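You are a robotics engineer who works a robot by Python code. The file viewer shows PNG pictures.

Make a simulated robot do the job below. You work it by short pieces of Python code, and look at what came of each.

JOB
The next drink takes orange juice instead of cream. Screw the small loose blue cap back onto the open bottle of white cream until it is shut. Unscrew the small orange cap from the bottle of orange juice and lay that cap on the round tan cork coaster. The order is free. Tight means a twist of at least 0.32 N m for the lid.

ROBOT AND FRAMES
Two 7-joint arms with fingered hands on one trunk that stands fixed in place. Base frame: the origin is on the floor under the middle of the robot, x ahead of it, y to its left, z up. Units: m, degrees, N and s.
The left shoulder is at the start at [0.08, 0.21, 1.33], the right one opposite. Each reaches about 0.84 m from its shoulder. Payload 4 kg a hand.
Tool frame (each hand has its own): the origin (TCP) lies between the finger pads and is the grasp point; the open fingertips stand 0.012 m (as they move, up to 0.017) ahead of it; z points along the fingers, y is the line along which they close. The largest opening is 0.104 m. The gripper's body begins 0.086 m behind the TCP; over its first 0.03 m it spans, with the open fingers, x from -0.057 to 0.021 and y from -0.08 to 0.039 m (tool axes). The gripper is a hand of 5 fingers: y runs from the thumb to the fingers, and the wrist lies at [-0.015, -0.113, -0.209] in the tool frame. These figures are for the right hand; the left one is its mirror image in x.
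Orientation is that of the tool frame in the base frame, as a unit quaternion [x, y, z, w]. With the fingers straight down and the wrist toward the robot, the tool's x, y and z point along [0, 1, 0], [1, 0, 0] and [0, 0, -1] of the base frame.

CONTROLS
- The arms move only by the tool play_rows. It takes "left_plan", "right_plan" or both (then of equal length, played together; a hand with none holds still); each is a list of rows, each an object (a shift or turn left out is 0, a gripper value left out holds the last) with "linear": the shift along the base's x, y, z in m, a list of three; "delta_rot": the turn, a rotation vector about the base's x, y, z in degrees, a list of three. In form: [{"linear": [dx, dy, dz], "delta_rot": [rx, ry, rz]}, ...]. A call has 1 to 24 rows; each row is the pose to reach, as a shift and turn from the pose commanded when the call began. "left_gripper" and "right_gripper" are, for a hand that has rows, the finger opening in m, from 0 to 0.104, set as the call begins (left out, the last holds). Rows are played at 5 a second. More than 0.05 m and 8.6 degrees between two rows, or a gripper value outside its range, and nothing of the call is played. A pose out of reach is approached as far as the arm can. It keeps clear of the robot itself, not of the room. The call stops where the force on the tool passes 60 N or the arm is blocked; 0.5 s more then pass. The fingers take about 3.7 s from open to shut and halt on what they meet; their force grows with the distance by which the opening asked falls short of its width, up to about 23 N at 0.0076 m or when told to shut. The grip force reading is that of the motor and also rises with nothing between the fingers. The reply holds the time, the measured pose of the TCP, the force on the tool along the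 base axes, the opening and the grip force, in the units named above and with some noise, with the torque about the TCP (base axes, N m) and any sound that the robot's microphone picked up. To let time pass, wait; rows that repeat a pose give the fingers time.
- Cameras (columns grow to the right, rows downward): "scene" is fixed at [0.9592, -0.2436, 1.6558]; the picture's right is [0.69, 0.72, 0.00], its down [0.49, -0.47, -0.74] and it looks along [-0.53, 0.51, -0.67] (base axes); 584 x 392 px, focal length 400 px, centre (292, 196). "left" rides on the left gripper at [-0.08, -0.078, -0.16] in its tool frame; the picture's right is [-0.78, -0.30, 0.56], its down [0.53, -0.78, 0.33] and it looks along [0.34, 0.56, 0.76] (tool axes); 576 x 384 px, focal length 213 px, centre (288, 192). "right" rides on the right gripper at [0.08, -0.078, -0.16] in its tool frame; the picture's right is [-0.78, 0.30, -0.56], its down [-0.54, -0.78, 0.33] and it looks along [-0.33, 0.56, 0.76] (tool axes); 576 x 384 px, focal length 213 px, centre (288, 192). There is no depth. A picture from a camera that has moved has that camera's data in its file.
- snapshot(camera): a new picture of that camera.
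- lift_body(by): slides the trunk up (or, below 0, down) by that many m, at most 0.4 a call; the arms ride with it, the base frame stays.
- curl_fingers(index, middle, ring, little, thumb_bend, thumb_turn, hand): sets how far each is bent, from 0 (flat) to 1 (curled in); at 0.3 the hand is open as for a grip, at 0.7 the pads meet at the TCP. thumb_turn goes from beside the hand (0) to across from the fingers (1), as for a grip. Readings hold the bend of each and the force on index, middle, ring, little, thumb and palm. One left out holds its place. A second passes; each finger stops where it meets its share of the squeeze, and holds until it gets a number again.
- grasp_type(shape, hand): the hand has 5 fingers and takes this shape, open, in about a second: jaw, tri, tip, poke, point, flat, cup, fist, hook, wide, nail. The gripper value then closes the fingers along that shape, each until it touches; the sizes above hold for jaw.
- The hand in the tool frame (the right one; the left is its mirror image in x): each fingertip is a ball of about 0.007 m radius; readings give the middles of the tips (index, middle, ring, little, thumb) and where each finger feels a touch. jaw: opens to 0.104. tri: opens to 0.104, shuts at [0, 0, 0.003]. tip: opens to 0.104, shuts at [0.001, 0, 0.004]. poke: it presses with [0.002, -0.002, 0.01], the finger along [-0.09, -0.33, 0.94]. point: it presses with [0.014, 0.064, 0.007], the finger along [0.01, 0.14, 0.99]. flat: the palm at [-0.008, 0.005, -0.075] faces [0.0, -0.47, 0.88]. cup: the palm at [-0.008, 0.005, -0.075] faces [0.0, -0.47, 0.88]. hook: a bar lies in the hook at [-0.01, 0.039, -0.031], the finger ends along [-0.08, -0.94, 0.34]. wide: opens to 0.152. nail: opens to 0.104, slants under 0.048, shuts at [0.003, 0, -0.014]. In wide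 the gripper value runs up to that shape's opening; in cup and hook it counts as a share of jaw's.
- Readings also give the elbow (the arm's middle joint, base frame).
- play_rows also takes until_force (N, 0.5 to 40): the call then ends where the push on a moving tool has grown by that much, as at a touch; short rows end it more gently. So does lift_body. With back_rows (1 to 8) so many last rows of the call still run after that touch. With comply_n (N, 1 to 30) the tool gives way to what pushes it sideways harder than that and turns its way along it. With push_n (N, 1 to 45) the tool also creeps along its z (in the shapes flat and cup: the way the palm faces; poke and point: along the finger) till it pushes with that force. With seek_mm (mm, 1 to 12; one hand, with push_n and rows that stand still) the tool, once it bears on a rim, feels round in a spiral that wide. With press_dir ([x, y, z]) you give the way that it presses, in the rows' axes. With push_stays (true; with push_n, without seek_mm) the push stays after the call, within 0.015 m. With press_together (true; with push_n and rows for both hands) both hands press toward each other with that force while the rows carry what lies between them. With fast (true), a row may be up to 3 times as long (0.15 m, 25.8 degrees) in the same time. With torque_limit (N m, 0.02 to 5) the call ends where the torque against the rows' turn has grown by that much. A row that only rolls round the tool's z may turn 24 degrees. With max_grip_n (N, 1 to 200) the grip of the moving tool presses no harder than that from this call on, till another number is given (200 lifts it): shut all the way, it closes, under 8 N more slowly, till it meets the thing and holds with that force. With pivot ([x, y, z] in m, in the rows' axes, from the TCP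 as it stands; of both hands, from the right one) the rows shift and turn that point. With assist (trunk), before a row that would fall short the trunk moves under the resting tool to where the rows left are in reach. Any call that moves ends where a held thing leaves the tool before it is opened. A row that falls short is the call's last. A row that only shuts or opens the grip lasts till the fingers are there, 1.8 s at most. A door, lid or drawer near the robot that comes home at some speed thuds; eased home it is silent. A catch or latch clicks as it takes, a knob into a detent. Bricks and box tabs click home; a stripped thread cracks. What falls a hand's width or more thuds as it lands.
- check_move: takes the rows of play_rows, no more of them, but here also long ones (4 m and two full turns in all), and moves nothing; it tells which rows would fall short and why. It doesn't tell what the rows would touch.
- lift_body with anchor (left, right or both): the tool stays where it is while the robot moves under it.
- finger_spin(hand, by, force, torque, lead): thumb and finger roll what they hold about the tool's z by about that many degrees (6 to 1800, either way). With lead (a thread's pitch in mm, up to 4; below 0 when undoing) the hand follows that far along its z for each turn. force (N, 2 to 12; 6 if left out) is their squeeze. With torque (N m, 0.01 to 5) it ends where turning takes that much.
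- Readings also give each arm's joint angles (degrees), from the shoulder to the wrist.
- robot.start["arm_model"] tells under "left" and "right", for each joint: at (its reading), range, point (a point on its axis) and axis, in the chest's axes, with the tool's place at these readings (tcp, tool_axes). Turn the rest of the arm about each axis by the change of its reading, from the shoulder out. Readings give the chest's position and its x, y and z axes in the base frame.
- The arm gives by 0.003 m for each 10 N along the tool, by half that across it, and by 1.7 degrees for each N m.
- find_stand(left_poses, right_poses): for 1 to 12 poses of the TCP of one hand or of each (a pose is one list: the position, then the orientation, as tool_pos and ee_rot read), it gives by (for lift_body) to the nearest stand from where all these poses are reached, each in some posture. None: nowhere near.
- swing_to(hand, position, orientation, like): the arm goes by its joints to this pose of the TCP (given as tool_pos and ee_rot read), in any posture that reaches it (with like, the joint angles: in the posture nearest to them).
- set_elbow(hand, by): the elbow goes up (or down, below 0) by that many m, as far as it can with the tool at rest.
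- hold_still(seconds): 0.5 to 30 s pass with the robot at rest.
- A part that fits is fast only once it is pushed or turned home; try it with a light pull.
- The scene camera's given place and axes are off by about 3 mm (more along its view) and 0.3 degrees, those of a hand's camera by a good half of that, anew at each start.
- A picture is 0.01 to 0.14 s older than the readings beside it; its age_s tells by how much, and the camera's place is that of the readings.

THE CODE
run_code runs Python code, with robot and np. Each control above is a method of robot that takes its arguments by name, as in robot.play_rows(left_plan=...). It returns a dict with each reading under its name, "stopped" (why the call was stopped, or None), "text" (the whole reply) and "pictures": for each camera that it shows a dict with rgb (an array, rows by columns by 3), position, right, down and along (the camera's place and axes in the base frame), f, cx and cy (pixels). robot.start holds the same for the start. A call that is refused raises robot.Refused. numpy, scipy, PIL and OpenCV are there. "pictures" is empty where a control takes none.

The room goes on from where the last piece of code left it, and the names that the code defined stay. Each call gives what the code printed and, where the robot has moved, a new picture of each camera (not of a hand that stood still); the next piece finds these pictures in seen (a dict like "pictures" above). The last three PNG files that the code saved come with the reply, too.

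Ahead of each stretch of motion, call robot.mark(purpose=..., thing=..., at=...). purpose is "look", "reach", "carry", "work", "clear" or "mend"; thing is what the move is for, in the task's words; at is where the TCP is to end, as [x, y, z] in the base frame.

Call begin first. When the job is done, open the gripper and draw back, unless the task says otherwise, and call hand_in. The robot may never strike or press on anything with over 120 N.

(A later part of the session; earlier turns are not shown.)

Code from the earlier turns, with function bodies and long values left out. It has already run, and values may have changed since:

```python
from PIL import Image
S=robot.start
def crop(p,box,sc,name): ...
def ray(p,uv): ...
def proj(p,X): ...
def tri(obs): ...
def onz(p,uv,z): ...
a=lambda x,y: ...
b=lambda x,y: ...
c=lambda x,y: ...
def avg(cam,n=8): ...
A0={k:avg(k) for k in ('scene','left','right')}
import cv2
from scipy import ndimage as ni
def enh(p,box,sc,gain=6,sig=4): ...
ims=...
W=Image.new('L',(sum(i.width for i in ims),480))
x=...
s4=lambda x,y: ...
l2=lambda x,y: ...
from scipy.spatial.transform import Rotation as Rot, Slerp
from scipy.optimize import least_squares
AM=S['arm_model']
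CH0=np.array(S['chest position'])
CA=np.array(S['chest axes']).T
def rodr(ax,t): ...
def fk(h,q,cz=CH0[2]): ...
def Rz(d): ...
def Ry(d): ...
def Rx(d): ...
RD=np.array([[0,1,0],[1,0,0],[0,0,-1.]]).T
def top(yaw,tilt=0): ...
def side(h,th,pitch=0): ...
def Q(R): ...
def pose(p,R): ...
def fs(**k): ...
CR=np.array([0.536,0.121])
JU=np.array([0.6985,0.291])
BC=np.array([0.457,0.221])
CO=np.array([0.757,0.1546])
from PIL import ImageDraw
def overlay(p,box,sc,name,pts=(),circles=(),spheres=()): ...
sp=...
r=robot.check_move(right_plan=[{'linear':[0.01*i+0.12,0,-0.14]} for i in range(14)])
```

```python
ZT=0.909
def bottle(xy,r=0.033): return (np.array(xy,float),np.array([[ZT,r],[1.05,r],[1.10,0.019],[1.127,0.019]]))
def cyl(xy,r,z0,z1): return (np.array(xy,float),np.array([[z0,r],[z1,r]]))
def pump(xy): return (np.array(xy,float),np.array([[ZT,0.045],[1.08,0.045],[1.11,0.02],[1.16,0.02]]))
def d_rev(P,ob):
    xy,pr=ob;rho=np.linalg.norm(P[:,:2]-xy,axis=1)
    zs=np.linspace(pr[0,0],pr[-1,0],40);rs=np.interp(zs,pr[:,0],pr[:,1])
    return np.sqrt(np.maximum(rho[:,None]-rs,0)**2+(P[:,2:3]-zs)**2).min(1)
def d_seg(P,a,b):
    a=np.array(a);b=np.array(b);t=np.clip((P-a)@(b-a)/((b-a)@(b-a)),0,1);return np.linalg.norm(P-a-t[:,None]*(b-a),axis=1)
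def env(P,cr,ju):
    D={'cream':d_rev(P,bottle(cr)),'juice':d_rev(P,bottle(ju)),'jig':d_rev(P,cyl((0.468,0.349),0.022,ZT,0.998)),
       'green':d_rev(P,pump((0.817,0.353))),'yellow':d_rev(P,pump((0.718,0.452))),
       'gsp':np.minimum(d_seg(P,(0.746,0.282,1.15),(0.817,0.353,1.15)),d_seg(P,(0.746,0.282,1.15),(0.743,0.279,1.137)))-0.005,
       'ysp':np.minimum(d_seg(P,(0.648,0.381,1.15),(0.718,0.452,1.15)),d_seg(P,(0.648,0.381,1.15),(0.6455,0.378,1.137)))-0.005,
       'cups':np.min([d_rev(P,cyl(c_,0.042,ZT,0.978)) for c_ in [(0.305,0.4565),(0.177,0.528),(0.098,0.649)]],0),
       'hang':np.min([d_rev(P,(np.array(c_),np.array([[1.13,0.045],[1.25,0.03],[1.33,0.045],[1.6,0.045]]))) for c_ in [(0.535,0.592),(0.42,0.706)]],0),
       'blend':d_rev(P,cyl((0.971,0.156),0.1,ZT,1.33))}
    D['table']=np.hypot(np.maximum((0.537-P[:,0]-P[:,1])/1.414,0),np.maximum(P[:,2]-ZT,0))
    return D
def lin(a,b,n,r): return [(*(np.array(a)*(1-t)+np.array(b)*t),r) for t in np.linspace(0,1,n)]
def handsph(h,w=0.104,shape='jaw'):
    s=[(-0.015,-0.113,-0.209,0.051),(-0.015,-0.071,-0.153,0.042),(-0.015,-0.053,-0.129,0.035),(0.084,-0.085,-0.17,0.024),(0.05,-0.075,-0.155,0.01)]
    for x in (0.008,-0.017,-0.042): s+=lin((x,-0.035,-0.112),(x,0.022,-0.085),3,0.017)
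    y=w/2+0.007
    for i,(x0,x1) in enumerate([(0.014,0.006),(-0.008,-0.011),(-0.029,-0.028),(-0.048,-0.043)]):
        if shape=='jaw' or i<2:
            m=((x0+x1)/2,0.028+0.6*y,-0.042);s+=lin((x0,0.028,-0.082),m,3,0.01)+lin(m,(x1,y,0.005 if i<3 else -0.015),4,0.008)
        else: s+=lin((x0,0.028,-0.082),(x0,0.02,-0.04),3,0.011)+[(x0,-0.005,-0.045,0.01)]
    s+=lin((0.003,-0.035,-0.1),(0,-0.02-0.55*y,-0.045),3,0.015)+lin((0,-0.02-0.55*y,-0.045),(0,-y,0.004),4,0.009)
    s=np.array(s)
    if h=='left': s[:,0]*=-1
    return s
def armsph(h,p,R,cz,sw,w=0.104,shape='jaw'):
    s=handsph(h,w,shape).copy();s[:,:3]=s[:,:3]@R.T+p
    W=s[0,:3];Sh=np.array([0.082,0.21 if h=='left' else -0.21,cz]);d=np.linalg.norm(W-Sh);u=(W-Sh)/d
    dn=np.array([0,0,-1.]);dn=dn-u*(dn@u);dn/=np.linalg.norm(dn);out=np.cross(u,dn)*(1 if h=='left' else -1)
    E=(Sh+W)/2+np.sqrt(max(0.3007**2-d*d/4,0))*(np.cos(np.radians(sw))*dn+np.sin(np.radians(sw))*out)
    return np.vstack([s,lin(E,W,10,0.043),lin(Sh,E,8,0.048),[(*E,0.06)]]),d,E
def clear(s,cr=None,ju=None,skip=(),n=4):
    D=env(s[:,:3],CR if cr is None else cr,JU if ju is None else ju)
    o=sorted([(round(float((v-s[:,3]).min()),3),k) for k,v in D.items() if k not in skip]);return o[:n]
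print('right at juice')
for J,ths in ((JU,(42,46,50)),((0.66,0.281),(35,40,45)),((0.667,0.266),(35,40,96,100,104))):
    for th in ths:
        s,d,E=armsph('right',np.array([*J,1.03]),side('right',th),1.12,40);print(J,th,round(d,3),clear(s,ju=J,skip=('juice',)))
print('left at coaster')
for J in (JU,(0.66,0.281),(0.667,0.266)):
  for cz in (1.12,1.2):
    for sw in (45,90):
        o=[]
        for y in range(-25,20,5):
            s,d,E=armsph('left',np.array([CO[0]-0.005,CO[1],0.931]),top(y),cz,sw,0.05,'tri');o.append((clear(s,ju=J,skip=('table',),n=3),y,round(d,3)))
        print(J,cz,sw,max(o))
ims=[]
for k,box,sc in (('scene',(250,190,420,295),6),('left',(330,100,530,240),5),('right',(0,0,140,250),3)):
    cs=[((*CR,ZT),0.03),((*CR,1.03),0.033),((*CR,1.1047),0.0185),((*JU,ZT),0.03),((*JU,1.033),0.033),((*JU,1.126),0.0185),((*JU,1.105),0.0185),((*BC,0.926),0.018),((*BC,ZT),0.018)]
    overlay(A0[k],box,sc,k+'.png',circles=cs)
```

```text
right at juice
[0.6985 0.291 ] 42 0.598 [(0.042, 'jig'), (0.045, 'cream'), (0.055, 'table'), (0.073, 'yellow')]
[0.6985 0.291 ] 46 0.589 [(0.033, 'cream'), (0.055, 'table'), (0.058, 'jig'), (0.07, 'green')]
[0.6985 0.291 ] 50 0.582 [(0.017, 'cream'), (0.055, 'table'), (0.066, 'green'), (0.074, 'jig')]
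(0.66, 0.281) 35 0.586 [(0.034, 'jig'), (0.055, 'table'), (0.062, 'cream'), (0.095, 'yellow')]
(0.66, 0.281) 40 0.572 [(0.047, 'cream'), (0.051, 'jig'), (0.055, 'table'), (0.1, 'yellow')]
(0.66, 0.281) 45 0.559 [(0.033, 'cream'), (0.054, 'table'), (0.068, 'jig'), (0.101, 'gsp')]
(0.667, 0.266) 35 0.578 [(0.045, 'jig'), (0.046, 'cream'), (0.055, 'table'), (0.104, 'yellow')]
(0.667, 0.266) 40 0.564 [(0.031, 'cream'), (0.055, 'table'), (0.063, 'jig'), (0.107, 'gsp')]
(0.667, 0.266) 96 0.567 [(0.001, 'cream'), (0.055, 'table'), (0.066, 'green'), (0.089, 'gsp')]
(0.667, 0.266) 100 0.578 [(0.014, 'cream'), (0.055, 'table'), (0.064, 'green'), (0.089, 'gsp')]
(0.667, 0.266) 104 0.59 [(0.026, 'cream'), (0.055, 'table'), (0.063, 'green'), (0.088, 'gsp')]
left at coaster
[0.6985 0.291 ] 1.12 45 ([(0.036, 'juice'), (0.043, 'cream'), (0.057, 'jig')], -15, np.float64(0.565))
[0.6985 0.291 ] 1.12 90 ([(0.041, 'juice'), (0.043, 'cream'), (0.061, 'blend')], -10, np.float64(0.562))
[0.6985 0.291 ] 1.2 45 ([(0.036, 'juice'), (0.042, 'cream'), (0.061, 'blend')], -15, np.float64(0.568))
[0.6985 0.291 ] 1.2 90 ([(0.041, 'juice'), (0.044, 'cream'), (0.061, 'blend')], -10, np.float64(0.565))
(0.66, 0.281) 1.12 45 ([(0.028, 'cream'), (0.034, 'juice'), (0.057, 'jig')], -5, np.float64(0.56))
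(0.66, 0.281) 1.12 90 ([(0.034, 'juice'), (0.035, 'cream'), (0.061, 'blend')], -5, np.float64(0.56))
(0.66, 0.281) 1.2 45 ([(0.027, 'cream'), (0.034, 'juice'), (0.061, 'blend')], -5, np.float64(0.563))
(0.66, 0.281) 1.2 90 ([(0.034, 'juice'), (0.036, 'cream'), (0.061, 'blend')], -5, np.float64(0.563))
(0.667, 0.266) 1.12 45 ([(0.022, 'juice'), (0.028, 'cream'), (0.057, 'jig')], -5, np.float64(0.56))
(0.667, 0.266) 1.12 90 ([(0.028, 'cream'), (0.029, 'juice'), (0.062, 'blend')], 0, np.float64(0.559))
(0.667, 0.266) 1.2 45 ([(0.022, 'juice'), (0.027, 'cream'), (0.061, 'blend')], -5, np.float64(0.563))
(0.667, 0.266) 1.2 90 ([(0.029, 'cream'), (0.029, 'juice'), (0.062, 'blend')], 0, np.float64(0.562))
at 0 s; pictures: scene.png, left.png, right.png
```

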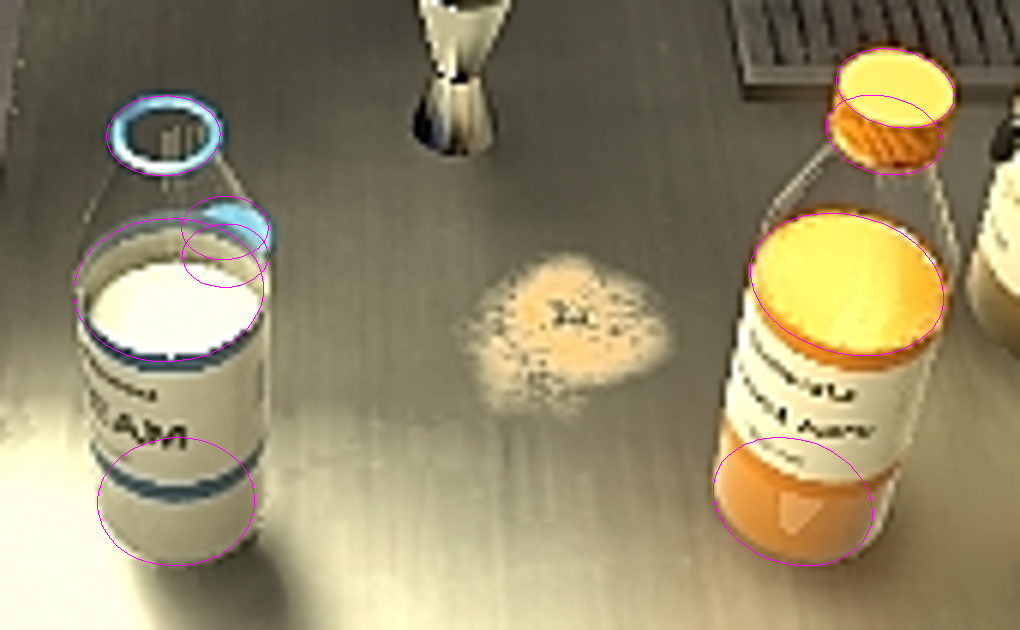

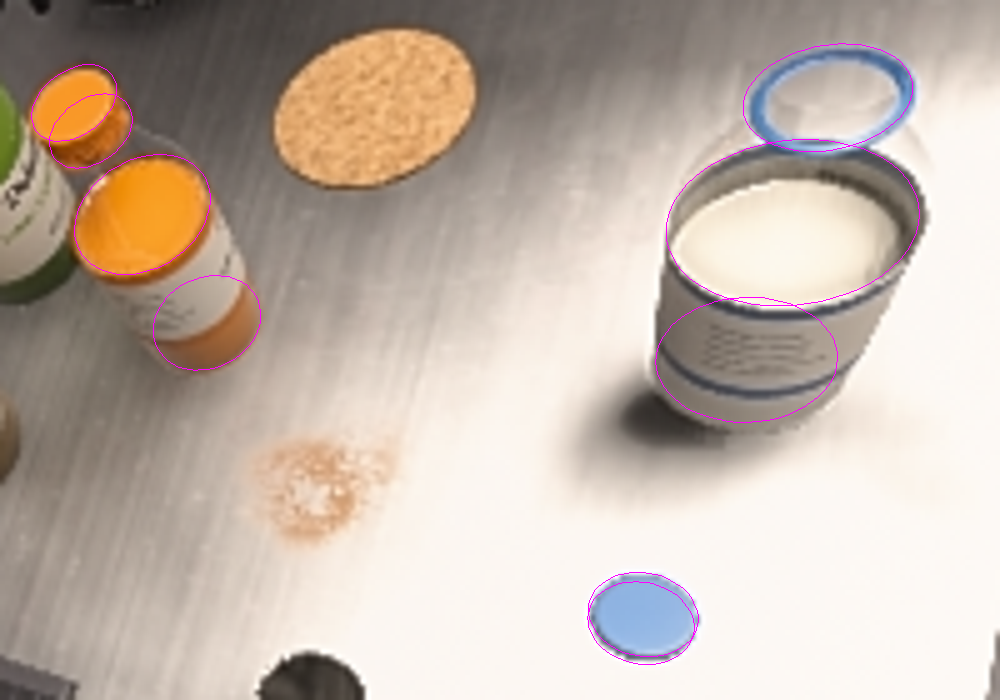

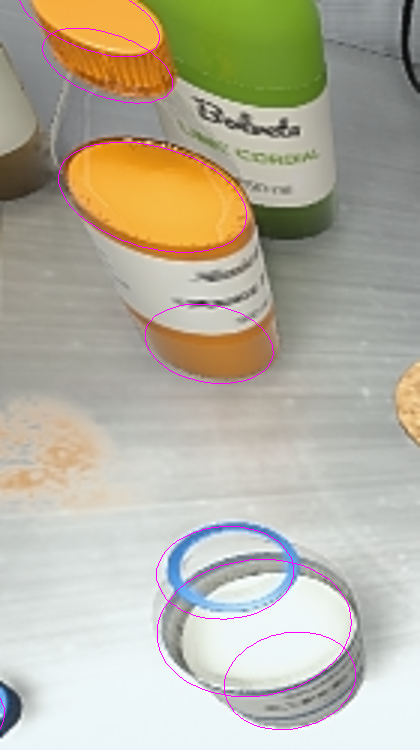

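```python
from scipy.interpolate import CubicSpline, PchipInterpolator
from scipy.spatial.transform import RotationSpline
LAST=dict(S)
def meas(h,r=None):
    r=r or LAST; return np.array(r[h+'_tool_pos']),Rot.from_quat(r[h+'_ee_rot']).as_matrix()
CMD={h:meas(h) for h in ('left','right')}
def dense(start,wps,dl=0.04,da=7.0):
    P=np.array([start[0]]+[np.array(w[0],float) for w in wps]);Rs=Rot.from_matrix([start[1]]+[w[1] for w in wps])
    seg=np.maximum(np.linalg.norm(np.diff(P,axis=0),axis=1)/dl,np.degrees((Rs[1:]*Rs[:-1].inv()).magnitude())/da)+1e-6
    t=np.r_[0,np.cumsum(seg)];tt=np.linspace(0,t[-1],400)
    PP=PchipInterpolator(t,P)(tt);RR=(RotationSpline(t,Rs) if len(t)>2 else Slerp(t,Rs))(tt)
    c=np.r_[0,np.cumsum(np.maximum(np.linalg.norm(np.diff(PP,axis=0),axis=1)/dl,np.degrees((RR[1:]*RR[:-1].inv()).magnitude())/da)+1e-9)]
    return PP,RR,c
def sample(D,n,ease=True):
    PP,RR,c=D
    w=np.ones(n)
    if ease and n>=4: w[0]=0.55;w[-1]=0.4;w[-2]=0.75
    s=np.cumsum(w)/w.sum()*c[-1];s=np.minimum(s,c[-1])
    return [(np.array([np.interp(x,c,PP[:,k]) for k in range(3)]),Slerp(c,RR)(x).as_matrix()) for x in s]
def plan(dl=0.04,da=7.0,n=None,start=None,**w):
    D={h:dense((start or CMD)[h],v,dl,da) for h,v in w.items()}
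    if n is None: n=int(np.ceil(max(d[2][-1] for d in D.values())+1.3))
    return {h:sample(d,n) for h,d in D.items()}
def rows(pl): return {h+'_plan':[{'linear':[float(x) for x in p-CMD[h][0]],'delta_rot':[float(x) for x in Rot.from_matrix(R@CMD[h][1].T).as_rotvec(degrees=True)]} for p,R in v] for h,v in pl.items()}
def show(r,hs=('left','right')):
    print('t',r['clock'],'stopped:',r['stopped'],'chest z',r['chest position'][2])
    for h in hs:
        p,R=meas(h,r)
        print(h,'pos',p,'err mm',np.round((p-CMD[h][0])*1e3,1),'deg',np.round(Rot.from_matrix(R@CMD[h][1].T).as_rotvec(degrees=True),1),'F',r[h+'_ft_force'],'T',r[h+'_torque'],'w',r[h+'_gripper_width'],'g',r[h+'_grip_force'],r[h+'_finger forces'])
        print('   q',r[h+'_joint angles'],'elbow',r[h+'_elbow'])
    ex=[l for l in r['text'].split('\n') if l.split(':')[0] not in S]
    print(ex)
def upd(r,hs=('left','right')):
    global LAST; LAST=r; show(r,hs); return r
def play(pl,hs=None,**k):
    r=robot.play_rows(**rows(pl),**k)
    for h,v in pl.items(): CMD[h]=v[-1] if not r['stopped'] else meas(h,r)
    return upd(r,hs or tuple(pl))
def chk(pl): print(len(next(iter(pl.values()))),'rows;',[l for l in robot.check_move(**rows(pl))['text'].split('\n') if 'fingertips' not in l])
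def sweep(pl,cz,sw=40,w=None,skip=(),**k):
    w=w or {}
    for i in range(len(next(iter(pl.values())))):
        o=[];ss={}
        for h,v in pl.items():
            s,d,E=armsph(h,*v[i],cz,sw,w.get(h,0.104),'tri' if h=='left' else 'jaw');ss[h]=s;o.append((h[0],np.round(v[i][0],3).tolist(),round(float(d),3),clear(s,n=2,skip=skip,**k)))
        if len(ss)==2: o.append(round(float((np.linalg.norm(ss['left'][:,None,:3]-ss['right'][None,:,:3],axis=2)-ss['left'][:,None,3]-ss['right'][None,:,3]).min()),3))
        print(i,*o)
TH=72;RS=side('right',TH);zt=RS[:,2];G=np.array([*CR,1.015])
Rmid=Slerp([0,1],Rot.from_matrix([CMD['right'][1],RS]))(0.7).as_matrix()
pl=plan(left=[([0.452,0.245,1.10],top(0)),([*BC,0.985],top(0))],right=[([0.515,-0.025,1.06],Rmid),(G-0.075*zt,RS)])
chk(pl);sweep(pl,1.33,w={'left':0.07})
```

```text
15 rows; ['every row is in reach']
0 ('l', [0.444, 0.381, 1.315], 0.367, [(0.119, 'hang'), (0.215, 'ysp')]) ('r', [0.546, -0.064, 1.246], 0.389, [(0.198, 'cream'), (0.31, 'blend')]) 0.264
1 ('l', [0.444, 0.361, 1.294], 0.347, [(0.137, 'hang'), (0.201, 'ysp')]) ('r', [0.54, -0.063, 1.22], 0.365, [(0.183, 'cream'), (0.295, 'table')]) 0.259
2 ('l', [0.445, 0.343, 1.273], 0.328, [(0.155, 'hang'), (0.188, 'ysp')]) ('r', [0.536, -0.061, 1.195], 0.345, [(0.171, 'cream'), (0.268, 'table')]) 0.255
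3 ('l', [0.446, 0.325, 1.251], 0.311, [(0.172, 'hang'), (0.179, 'ysp')]) ('r', [0.531, -0.058, 1.171], 0.328, [(0.161, 'cream'), (0.242, 'table')]) 0.251
4 ('l', [0.447, 0.308, 1.228], 0.296, [(0.162, 'cups'), (0.173, 'ysp')]) ('r', [0.527, -0.055, 1.149], 0.316, [(0.154, 'cream'), (0.218, 'table')]) 0.248
5 ('l', [0.448, 0.292, 1.204], 0.283, [(0.146, 'cups'), (0.161, 'cream')]) ('r', [0.524, -0.05, 1.128], 0.31, [(0.148, 'cream'), (0.195, 'table')]) 0.245
6 ('l', [0.449, 0.278, 1.179], 0.273, [(0.13, 'cups'), (0.139, 'cream')]) ('r', [0.521, -0.045, 1.109], 0.309, [(0.138, 'cream'), (0.174, 'table')]) 0.243
7 ('l', [0.45, 0.266, 1.154], 0.266, [(0.117, 'cups'), (0.12, 'cream')]) ('r', [0.518, -0.039, 1.091], 0.314, [(0.128, 'cream'), (0.155, 'table')]) 0.241
8 ('l', [0.451, 0.254, 1.127], 0.263, [(0.106, 'cream'), (0.106, 'cups')]) ('r', [0.516, -0.032, 1.075], 0.324, [(0.118, 'cream'), (0.136, 'table')]) 0.239
9 ('l', [0.452, 0.245, 1.1], 0.263, [(0.09, 'cream'), (0.099, 'cups')]) ('r', [0.515, -0.025, 1.061], 0.338, [(0.109, 'cream'), (0.119, 'table')]) 0.237
10 ('l', [0.453, 0.237, 1.073], 0.266, [(0.079, 'cream'), (0.096, 'cups')]) ('r', [0.514, -0.014, 1.047], 0.355, [(0.099, 'cream'), (0.1, 'table')]) 0.215
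11 ('l', [0.454, 0.231, 1.045], 0.272, [(0.068, 'cream'), (0.089, 'jig')]) ('r', [0.514, 0.003, 1.036], 0.376, [(0.083, 'table'), (0.084, 'cream')]) 0.189
12 ('l', [0.456, 0.225, 1.017], 0.282, [(0.056, 'cream'), (0.069, 'jig')]) ('r', [0.513, 0.024, 1.025], 0.4, [(0.068, 'cream'), (0.069, 'table')]) 0.162
13 ('l', [0.456, 0.222, 0.996], 0.291, [(0.052, 'cream'), (0.058, 'jig')]) ('r', [0.513, 0.041, 1.018], 0.419, [(0.056, 'cream'), (0.056, 'table')]) 0.139
14 ('l', [0.457, 0.221, 0.985], 0.296, [(0.051, 'cream'), (0.053, 'jig')]) ('r', [0.513, 0.05, 1.015], 0.43, [(0.05, 'cream'), (0.05, 'table')]) 0.127
at 0 s; pictures: scene
```

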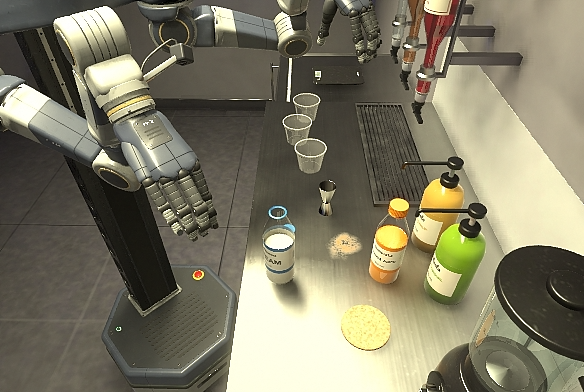

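```python
robot.mark(purpose='reach',thing='small loose blue cap (left hand) and open bottle of white cream (right hand)',at=[*map(float,BC),0.985])
r=robot.grasp_type(shape='tri',hand='left');print(r['left_fingertips'],r['left_bend'])
r=play(pl,left_gripper=0.058)
print(r['left_fingertips'],r['left_bend'])
```

```text
[[-0.0086, 0.0582, 0.0028], [0.0087, 0.0584, 0.0043], [0.0247, -0.0082, -0.0491], [0.036, -0.0094, -0.0554], [0.0002, -0.0589, 0.002]] [0.31, 0.3, 0.92, 0.92, 0.3, 0.97]
t 5.2 stopped: None chest z 1.3318
left pos [0.457  0.2197 0.988 ] err mm [ 0.  -1.3  3. ] deg [0.  0.2 0. ] F [-0.7, 0.2, -0.7] T [-0.02, -0.03, -0.01] w 0.0577 g 0.0 [0.0, 0.1, 0.0, 0.0, 0.0, 0.0]
   q [73.7, 48.0, -97.8, 113.9, 24.8, -71.6, 41.0] elbow [0.1229, 0.4315, 1.1303]
right pos [0.5115 0.0492 1.0148] err mm [-1.3 -0.5 -0.2] deg [-0.   0.1 -0.1] F [-0.8, 0.3, -0.7] T [0.0, 0.03, 0.03] w 0.1038 g 0.1 [0.1, 0.0, 0.0, 0.0, 0.0, 0.1]
   q [-75.3, -1.9, 53.3, 81.6, 127.4, -16.3, -36.9] elbow [0.0588, -0.2267, 1.0315]
["left joints allow a turn about the tool's z of: [210.0, -60.0]", "right joints allow a turn about the tool's z of: [0.0, -130.0]"]
[[-0.009, 0.0361, 0.0038], [0.0091, 0.0357, 0.0043], [0.0252, -0.0067, -0.0551], [0.0358, -0.0084, -0.0617], [-0.0003, -0.0362, 0.0027]] [0.47, 0.48, 0.95, 0.96, 0.48, 1.0]
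at 5 s; pictures: scene, right, left
```

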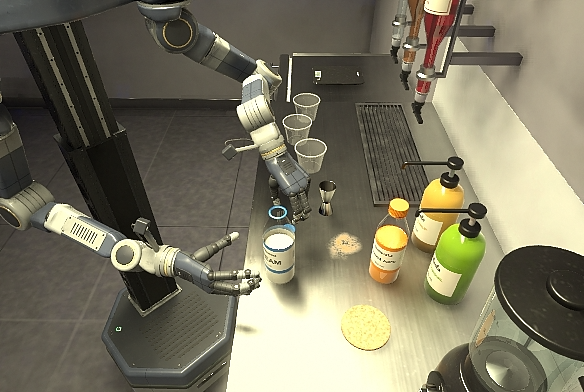

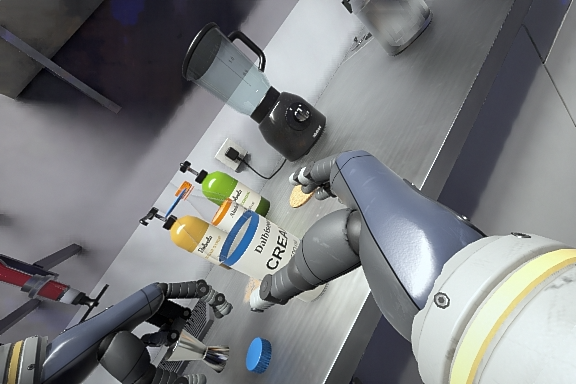

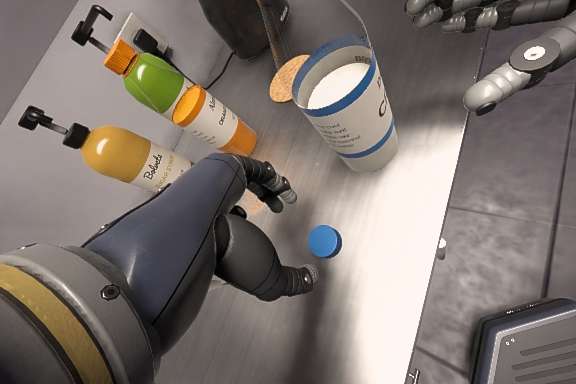

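```python
A1={k:avg(k,6) for k in ('scene','left','right')}
for h,o in (('left',[-0.08,-0.078,-0.16]),('right',[0.08,-0.078,-0.16])):
    p,R=meas(h);print(h,R.T@(A1[h]['position']-p),A1[h]['sd'], meas(h,S)[1].T@(A0[h]['position']-meas(h,S)[0]))
cs=[((*BC,0.926),0.0175),((*BC,ZT),0.0175)]
def cat(ims,name):
    W=Image.new('RGB',(sum(i.width for i in ims),max(i.height for i in ims)));x=0
    for i in ims: W.paste(i,(x,0));x+=i.width
    W.save(name)
cat([overlay(A1['left'],(295,212,355,272),12,None,circles=cs),overlay(A1['right'],(230,324,290,384),12,None,circles=cs)],'a.png')
cs=[((*CR,ZT),0.0335),((*CR,1.03),0.0335),((*CR,1.1047),0.0175)]
overlay(A1['right'],(130,150,350,330),6,'b.png',circles=cs)
overlay(A1['left'],(240,0,420,190),6,'c.png',circles=cs)
```

```text
left [-0.0791 -0.0791 -0.1602] [0. 0. 0.] [-0.0779 -0.0778 -0.1613]
right [ 0.0819 -0.0768 -0.16  ] [0. 0. 0.] [ 0.079  -0.0769 -0.1597]
at 5 s; pictures: a.png, b.png, c.png
```

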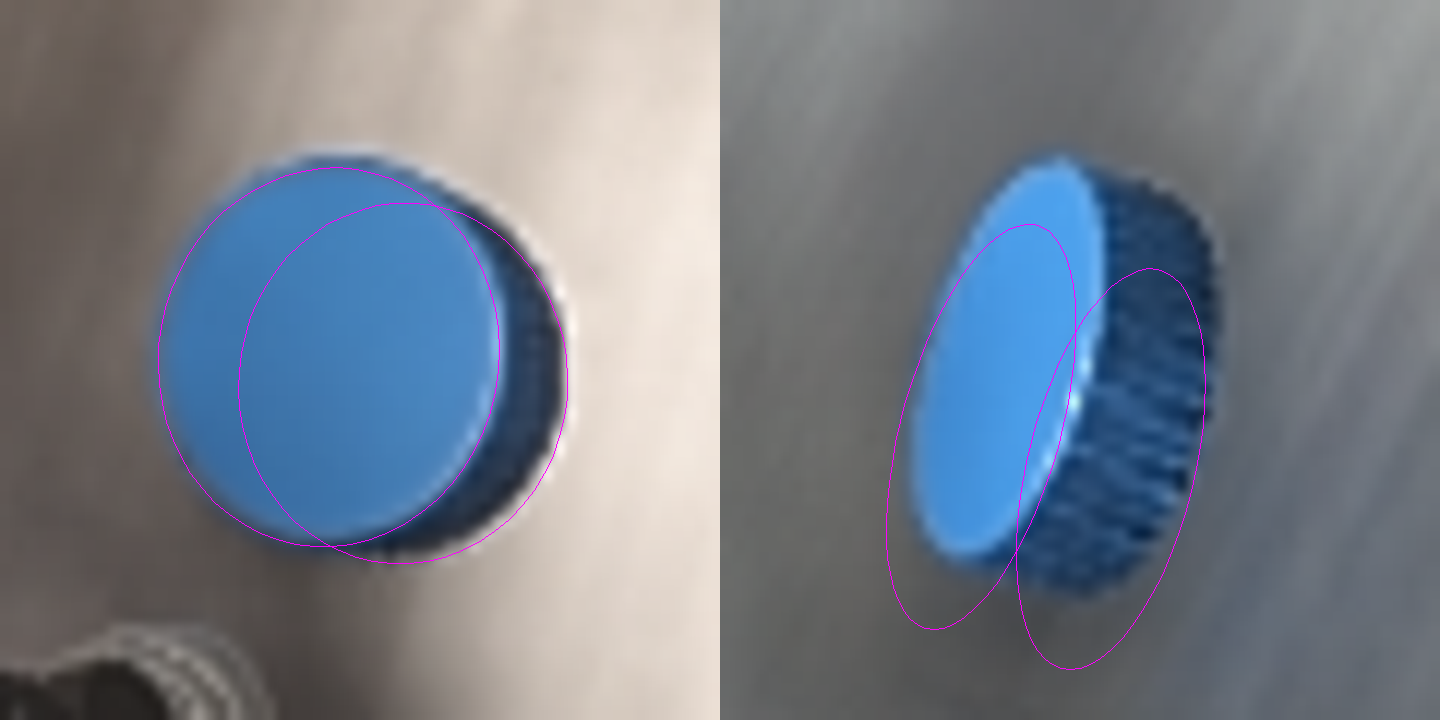

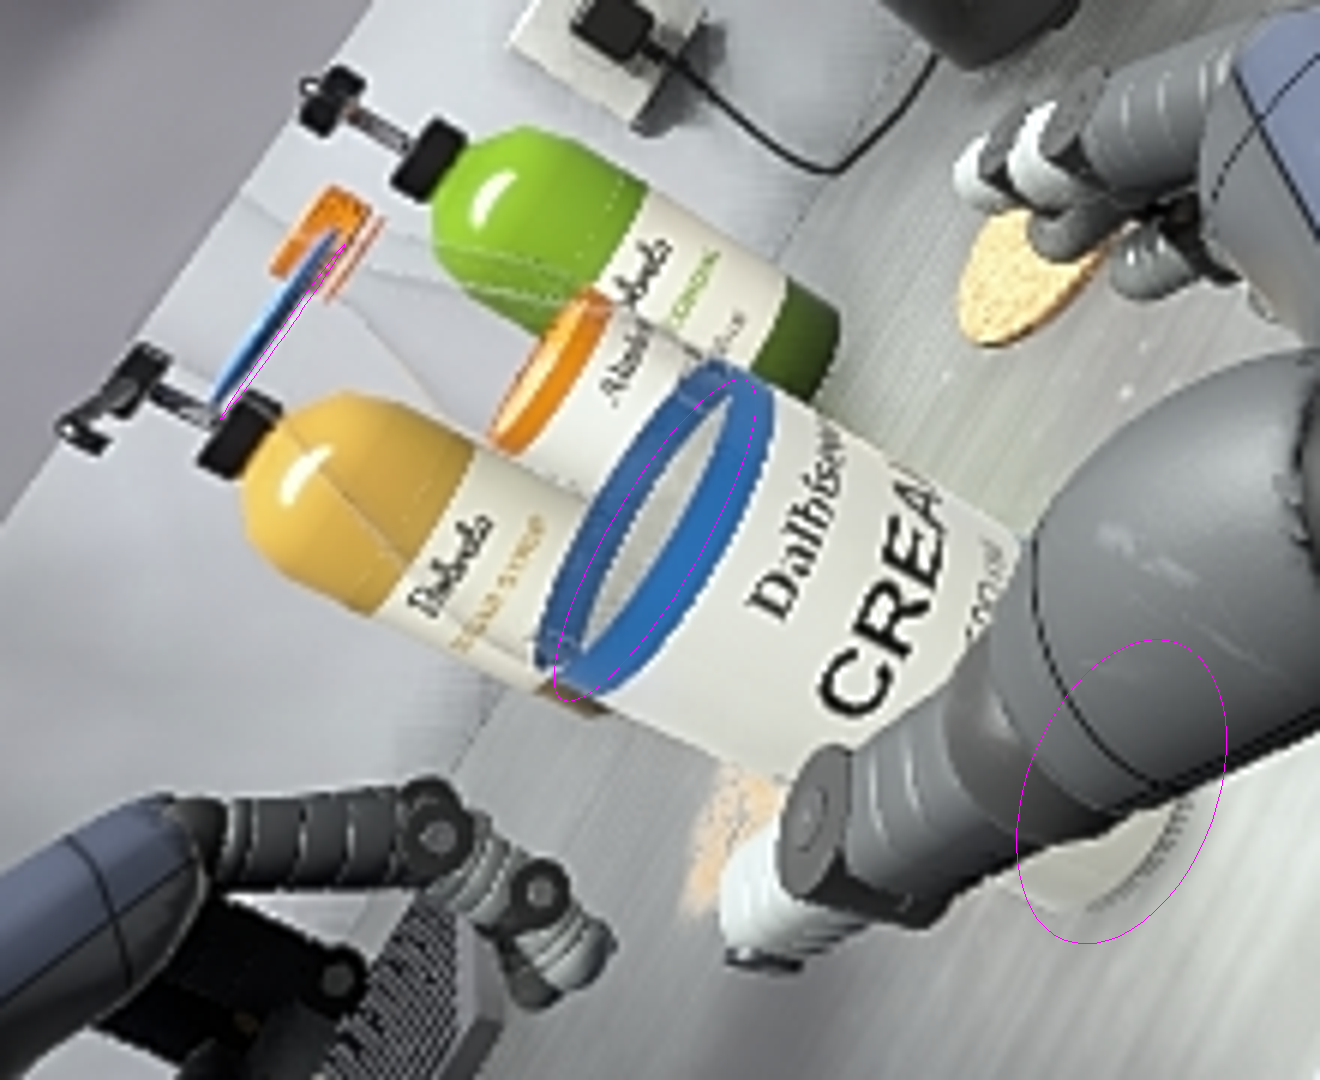

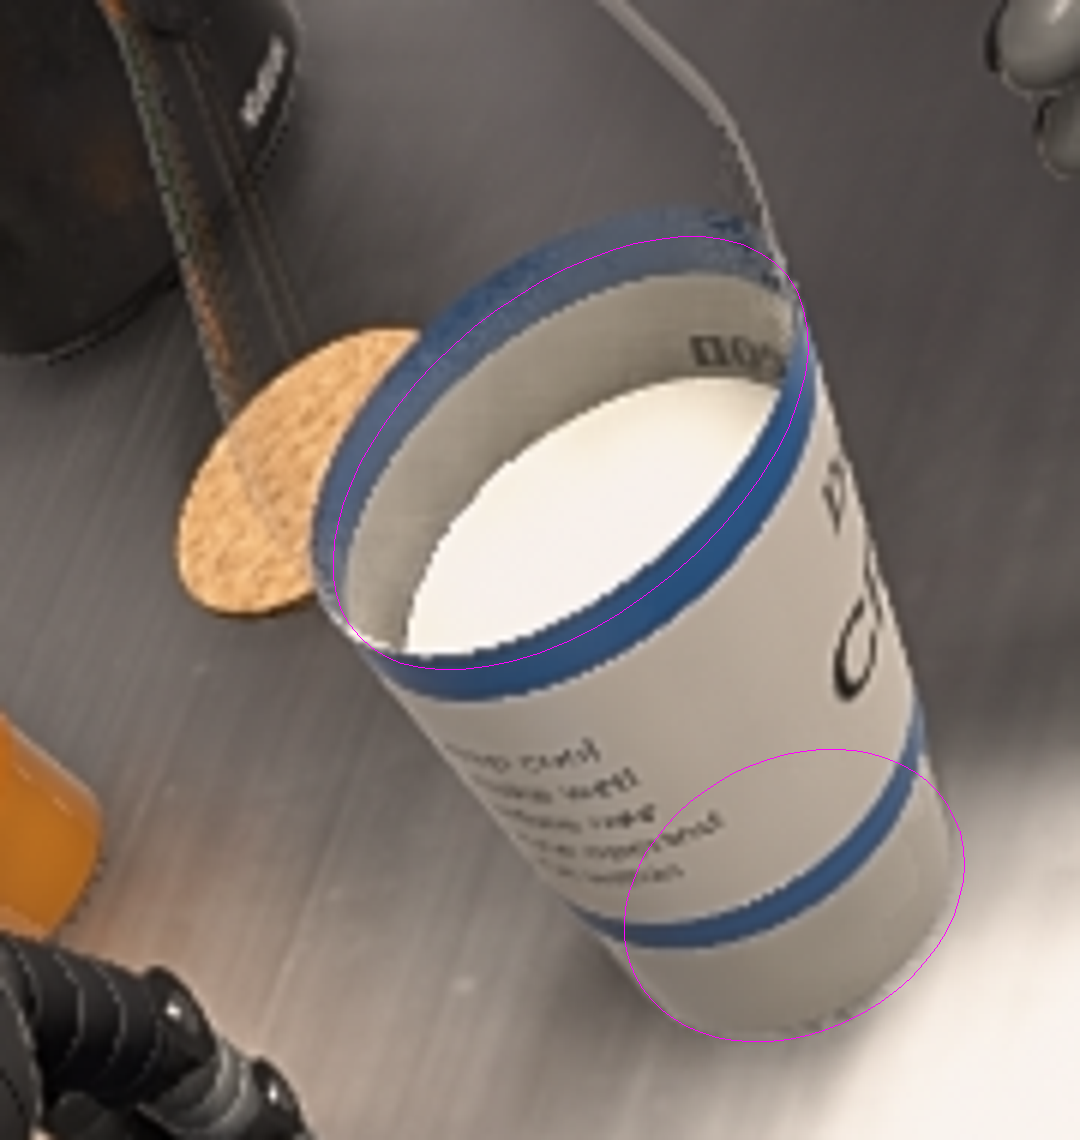

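```python
from scipy.spatial import ConvexHull
def contour(p,uv,rad,fn,thr,up=8):
    x0,y0=max(int(uv[0]-rad),0),max(int(uv[1]-rad),0)
    im=np.asarray(p['rgb'],np.float32)[y0:int(uv[1]+rad),x0:int(uv[0]+rad)]
    g=cv2.resize(fn(im).astype(np.float32),None,fx=up,fy=up,interpolation=cv2.INTER_LINEAR)
    cs,_=cv2.findContours((g>thr).astype(np.uint8),cv2.RETR_EXTERNAL,cv2.CHAIN_APPROX_NONE)
    c_=max(cs,key=cv2.contourArea)[:,0,:].astype(float)
    ok=(c_[:,0]>up)&(c_[:,1]>up)&(c_[:,0]<g.shape[1]-up)&(c_[:,1]<g.shape[0]-up)
    c_=(c_[ok]+0.5)/up+[x0,y0]
    return c_[np.linspace(0,len(c_)-1,40).astype(int)]
blue=lambda im:(im[...,2]-im[...,0])/(im[...,2]+im[...,0]+60)
orng=lambda im:(im[...,0]-im[...,2])/(im[...,2]+im[...,0]+60)
OBS=[]
def add(cam,p,name,uv,rad,fn,thr): OBS.append((cam,p,name,contour(p,uv,rad,fn,thr)))
add('scene',A0['scene'],'ring',(278,211),12,blue,0.03)
add('left',A0['left'],'ring',(496.6,118),19,blue,0.09)
add('right',A0['right'],'ring',(78,189),25,blue,0.12)
add('scene',A0['scene'],'co',(366,327),30,orng,0.16)
add('left',A0['left'],'co',(405,121),25,orng,0.16)
add('right',A0['right'],'co',(157,136),30,orng,0.1)
add('scene',A0['scene'],'oc',(399,208),13,orng,0.22)
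add('left',A1['left'],'oc',(120,57),22,orng,0.42)
add('left',A0['left'],'bc',(459,223),15,blue,0.08)
add('left',A1['left'],'bc',(325,241),22,blue,0.1)
add('right',A1['right'],'bc',(259,355),24,blue,0.16)
ims=[]
for cam,p,n,c_ in OBS:
    m=c_.mean(0).astype(int);box=(m[0]-30,m[1]-30,m[0]+30,m[1]+30);im=overlay(p,box,5,None);d=ImageDraw.Draw(im)
    for u,v in (c_-box[:2])*5:d.ellipse([u-1,v-1,u+1,v+1],fill=(255,0,0))
    ims.append(im)
cat(ims[:6],'a.png');cat(ims[6:],'b.png')
cat([overlay(A1['left'],(0,0,160,160),5,None),overlay(A1['right'],(130,150,210,230),10,None)],'c.png')
```

```text
at 5 s; pictures: a.png, b.png, c.png
```

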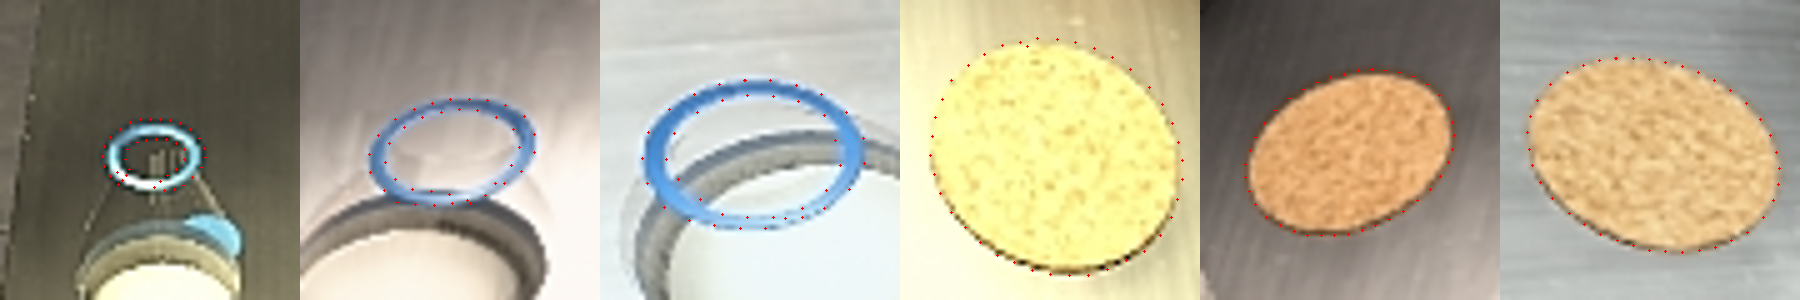

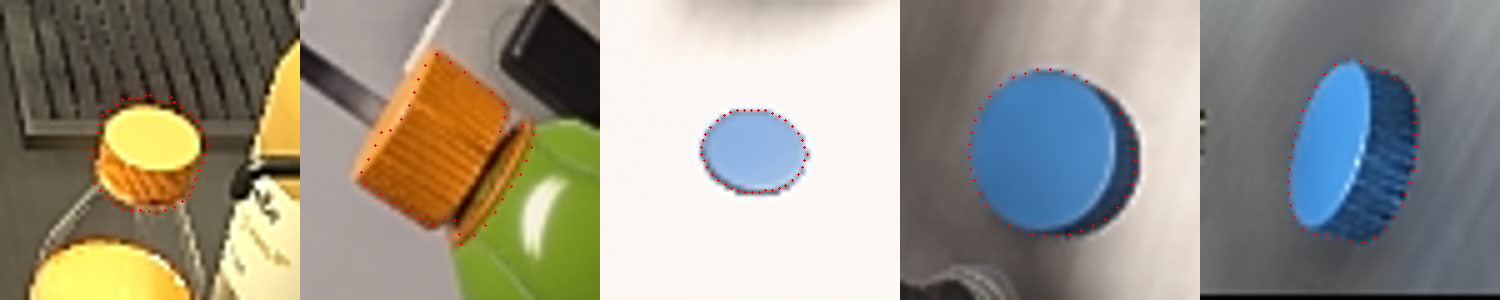

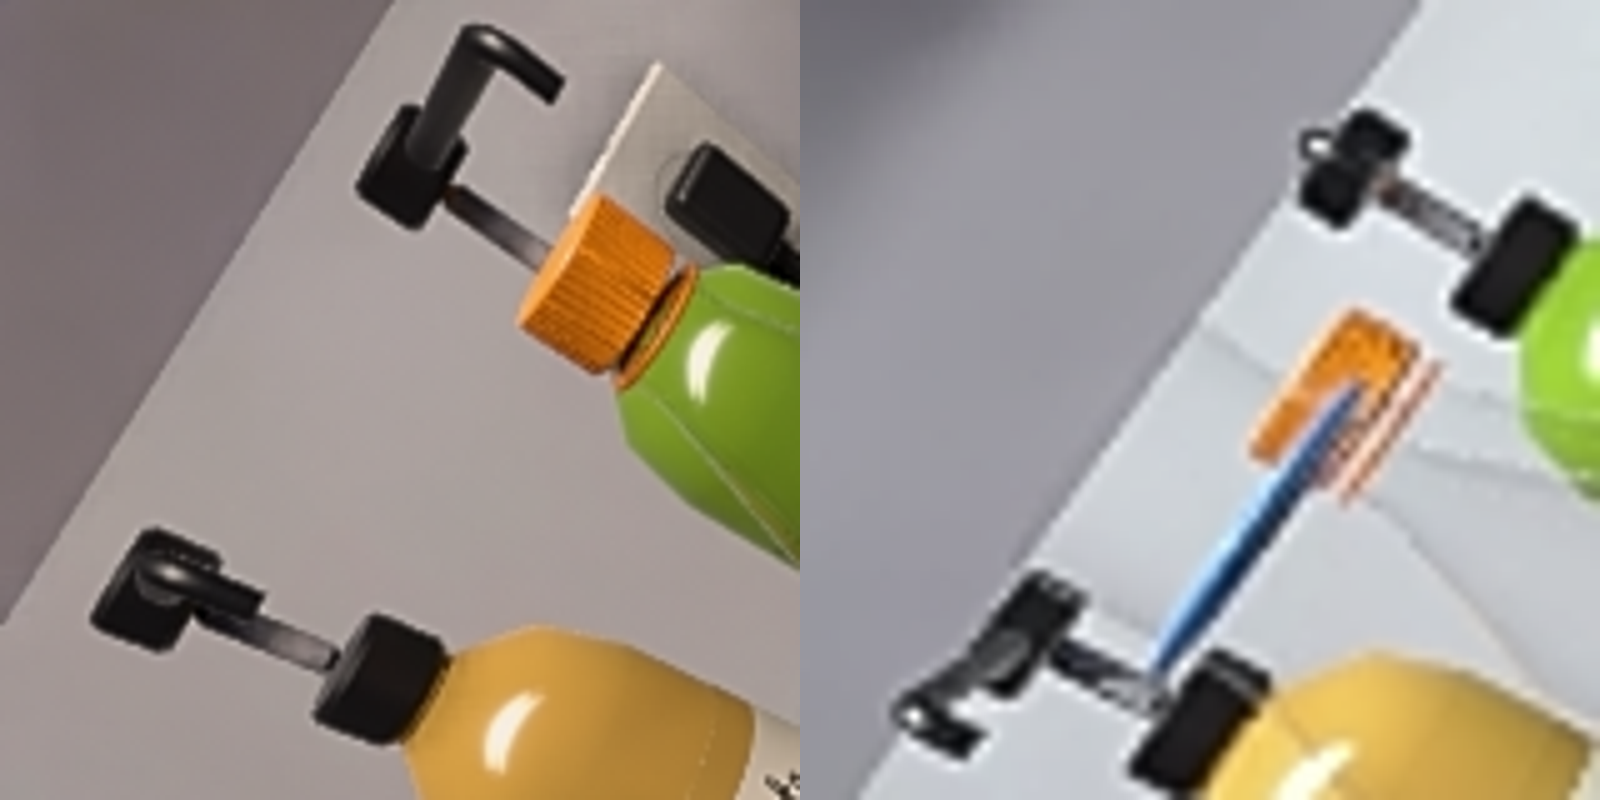

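```python
def corr(p,e):
    B=np.array([p['right'],p['down'],p['along']]).T;U,_,V=np.linalg.svd(B);B=U@V
    q=dict(p);q['position']=np.array(p['position'])+B@e[:3];B=B@Rot.from_rotvec(e[3:6]).as_matrix()
    q['right'],q['down'],q['along']=B.T;q['k']=e[6];q['f']=p['f']*(1+e[7]);return q
def proj(p,X):
    X=np.atleast_2d(X)-np.array(p['position']); z=X@np.array(p['along'])
    x=(X@np.array(p['right']))/z;y=(X@np.array(p['down']))/z;s=1+p.get('k',0)*(x*x+y*y)
    return np.stack([p['cx']+p['f']*x*s,p['cy']+p['f']*y*s],-1)
def ray(p,uv):
    m=np.array([(uv[0]-p['cx'])/p['f'],(uv[1]-p['cy'])/p['f']]);n=m.copy()
    for _ in range(20): n=m/(1+p.get('k',0)*(n@n))
    d=np.array(p['along'])+np.array(p['right'])*n[0]+np.array(p['down'])*n[1]
    return np.array(p['position'],float),d/np.linalg.norm(d)
tt=np.linspace(0,2*np.pi,48,endpoint=False);UC=np.stack([np.cos(tt),np.sin(tt),0*tt],1)
def sil(p,X,r,h,pts):
    uv=proj(p,np.vstack([X+r*UC,X+r*UC-[0,0,h]]));eq=ConvexHull(uv).equations
    return (pts@eq[:,:2].T+eq[:,2]).max(1)
def ecen(p,X,r):
    uv=proj(p,X+r*UC);return (uv.max(0)+uv.min(0))/2
sA=lambda x,y:('scene',A0['scene'],(240+x/5,160+y/5));rA=lambda x,y:('right',A0['right'],(x/4,y/4));lA=lambda x,y:('left',A0['left'],(300+x/5,80+y/5))
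l1=lambda x,y:('left',A1['left'],(x/5,y/5));r1=lambda x,y:('right',A1['right'],(130+(x-800)/10,150+y/10))
PT={'ring':(0.0175,[sA(189,262),rA(311,756),lA(983,201),r1(1255,528)]),
    'oct':(0.018,[sA(797,222),lA(223,204),l1(562,258),r1(1302,383)]),
    'oring':(0.018,[l1(656,327),r1(1393,432)]),
    'jt':(0.031,[sA(757,385),rA(212,258),lA(292,317),('right',A1['right'],(130+545/6,150+370/6))]),
    'gs':(0.001,[sA(886,278),lA(192,108),l1(556,92)]),
    'ys':(0.001,[sA(817,44),lA(90,400),l1(260,607),r1(972,747)]),
    'bct':(0.0175,[lA(795,715),('left',A1['left'],(295+331/12,212+350/12)),('right',A1['right'],(230+(1008-720)/12,324+357/12))])}
names=list(PT);X0=[tri([(p,uv) for _,p,uv in PT[n][1]])[0] for n in names]
cams=['scene','left','right']
def solve(ksd):
    sd=np.array([[.003,.003,.005,.005,.005,.005,ksd,.003],[.0017]*3+[.003]*3+[ksd,.003],[.0017]*3+[.003]*3+[ksd,.003]])
    def res(x,v=False):
        E=dict(zip(cams,x[:24].reshape(3,8)*sd));X=x[24:24+3*len(names)].reshape(-1,3);y=x[24+3*len(names):];o=[x[:24]]
        for n,Xi in zip(names,X):
            for cam,p,uv in PT[n][1]:
                e=ecen(corr(p,E[cam]),Xi,PT[n][0])-uv;o.append(e/0.4)
                if v: print(n,cam,np.round(e,2),end='; ')
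        for cam,p,n,c_ in OBS:
            if n=='co': e=sil(corr(p,E[cam]),y[:3],y[3],0.004,c_)
            elif n=='bc': e=sil(corr(p,E[cam]),X[names.index('bct')],y[4],y[5],c_)
            else: continue
            o.append((e-0.7*e.mean())/1.2)
            if v: print(n,cam,round(e.mean(),2),round(e.std(),2),end='; ')
        return np.concatenate(o)
    s=least_squares(res,np.r_[np.zeros(24),np.ravel(X0),0.757,0.1546,0.913,0.045,0.0175,0.016],x_scale='jac')
    res(s.x,True);se=np.sqrt(np.diag(np.linalg.inv(s.jac.T@s.jac)))
    print('\ncost',s.cost);print(s.x[:24].reshape(3,8)*sd)
    for i,n in enumerate(names):print(n,s.x[24+3*i:27+3*i],se[24+3*i:27+3*i])
    print(s.x[24+3*len(names):]);return dict(zip(cams,s.x[:24].reshape(3,8)*sd)),s.x
EC,xs=solve(0.05)
```

```text
ring scene [ 0.15 -0.09]; ring right [-0.23 -0.01]; ring left [ 0.16 -0.24]; ring right [ 0.23 -0.03]; oct scene [0.05 0.37]; oct left [0.17 0.35]; oct left [-0.18  0.01]; oct right [-0.04 -0.19]; oring left [0.01 0.01]; oring right [-0.02 -0.02]; jt scene [0.31 0.21]; jt right [-0.07  0.42]; jt left [-0.09  0.15]; jt right [-0.5  -0.26]; gs scene [ 0.03 -0.26]; gs left [ 0.06 -0.39]; gs left [0.09 0.15]; ys scene [-0.2  -0.34]; ys left [-0.06 -0.3 ]; ys left [-0.05  0.16]; ys right [ 0.38 -0.08]; bct left [-0.17 -0.21]; bct left [-0.41 -0.29]; bct right [0.03 0.31]; co scene 0.12 0.35; co left 0.33 0.15; co right -0.26 0.17; bc left -0.53 0.2; bc left 0.1 0.39; bc right 0.68 0.28; 
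cost 18.78675448401022
[[-0.0002 -0.0013 -0.0026  0.0021 -0.0005  0.0038 -0.0058 -0.0008]
 [-0.0005 -0.0027  0.0008  0.0002  0.0001 -0.0024 -0.      0.0015]
 [-0.0016  0.0005 -0.0023  0.0004 -0.0003  0.0014  0.0009 -0.0012]]
ring [0.5362 0.1217 1.1094] [0.0013 0.0006 0.0008]
oct [0.6986 0.2913 1.1286] [0.0015 0.0008 0.0009]
oring [0.6999 0.2924 1.1089] [0.0025 0.0015 0.0009]
jt [0.6987 0.2916 1.0359] [0.0015 0.0009 0.001 ]
gs [0.7441 0.2781 1.1413] [0.0015 0.0008 0.0009]
ys [0.6458 0.3769 1.1405] [0.0015 0.0009 0.0009]
bct [0.4605 0.2195 0.9274] [0.0014 0.0008 0.0012]
[0.7573 0.1553 0.9191 0.0507 0.0175 0.0145]
at 5 s; pictures: none, as the robot has not moved
```

```python
CR=np.array([0.5362,0.1217]);JU=np.array([0.6987,0.2915]);BC=np.array([0.4605,0.2195]);CO=np.array([0.7573,0.1553]);ZT=0.9135
OFF={'left':np.array([-0.08,-0.078,-0.16]),'right':np.array([0.08,-0.078,-0.16])}
def camB(p):
    U,_,V=np.linalg.svd(np.array([p['right'],p['down'],p['along']]).T);return U@V
MC={h:Rot.from_matrix([meas(h,S)[1].T@camB(A0[h]),meas(h)[1].T@camB(A1[h])]).mean().as_matrix() for h in OFF}
def true(h,p=None):
    p=p or robot.snapshot(camera=h)['pictures'][h];R=camB(p)@MC[h].T;return np.array(p['position'])-R@OFF[h],R
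for h in OFF:
    t=true(h);print(h,t[0],t[0]-CMD[h][0],true(h,A0[h])[0]-meas(h,S)[0],Rot.from_matrix(t[1]@CMD[h][1].T).as_rotvec(degrees=True));CMD[h]=(t[0],CMD[h][1])
G=np.array([*CR,1.015])+0.001*zt
pl=plan(dl=0.02,left=[([*BC,0.96],top(0)),([*BC,0.927],top(0))],right=[(G,RS)])
robot.mark(purpose='reach',thing='small loose blue cap (left hand) and open bottle of white cream (right hand)',at=[*map(float,BC),0.927])
r=play(pl)
for h in OFF: print(h,true(h)[0])
A2={k:corr(avg(k,2),EC[k]) for k in cams}
cat([overlay(A2['left'],(220,140,380,340),4,None,circles=[((*BC,0.9274),0.0175)]),overlay(A2['right'],(130,130,380,384),3,None,circles=[((*CR,1.1094),0.0175)])],'a.png')
```

```text
left [0.456  0.2207 0.9882] [-0.001  -0.0003  0.0032] [0.0002 0.002  0.0012] [0.0008 0.1296 0.0495]
right [0.5125 0.049  1.0167] [-0.0003 -0.0007  0.0017] [ 0.0013 -0.001  -0.0002] [-0.1242 -0.0232 -0.0149]
t 6.8 stopped: None chest z 1.3318
left pos [0.4607 0.2198 0.9264] err mm [ 0.2  0.3 -0.6] deg [0.  0.2 0. ] F [-1.1, 1.1, 0.0] T [-0.03, 0.02, -0.02] w 0.0577 g 0.1 [0.1, 0.1, 0.0, 0.0, 0.0, 0.0]
   q [77.2, 42.6, -105.5, 106.0, 17.8, -61.9, 40.4] elbow [0.1056, 0.4161, 1.1117]
right pos [0.5355 0.1229 1.013 ] err mm [-1.   0.2 -2. ] deg [-0.   0.1 -0.1] F [0.6, 0.9, -0.4] T [0.01, 0.0, 0.01] w 0.1038 g 0.0 [0.0, 0.0, 0.0, 0.0, 0.0, 0.0]
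   q [-72.2, 13.6, 53.3, 70.8, 118.0, -17.0, -40.4] elbow [0.0823, -0.1489, 1.0352]
["left joints allow a turn about the tool's z of: [200.0, -80.0]", "right joints allow a turn about the tool's z of: [0.0, -80.0]"]
left [0.4611 0.2207 0.9272]
right [0.5367 0.1237 1.0129]
at 7 s; pictures: scene, right, left, a.png
```

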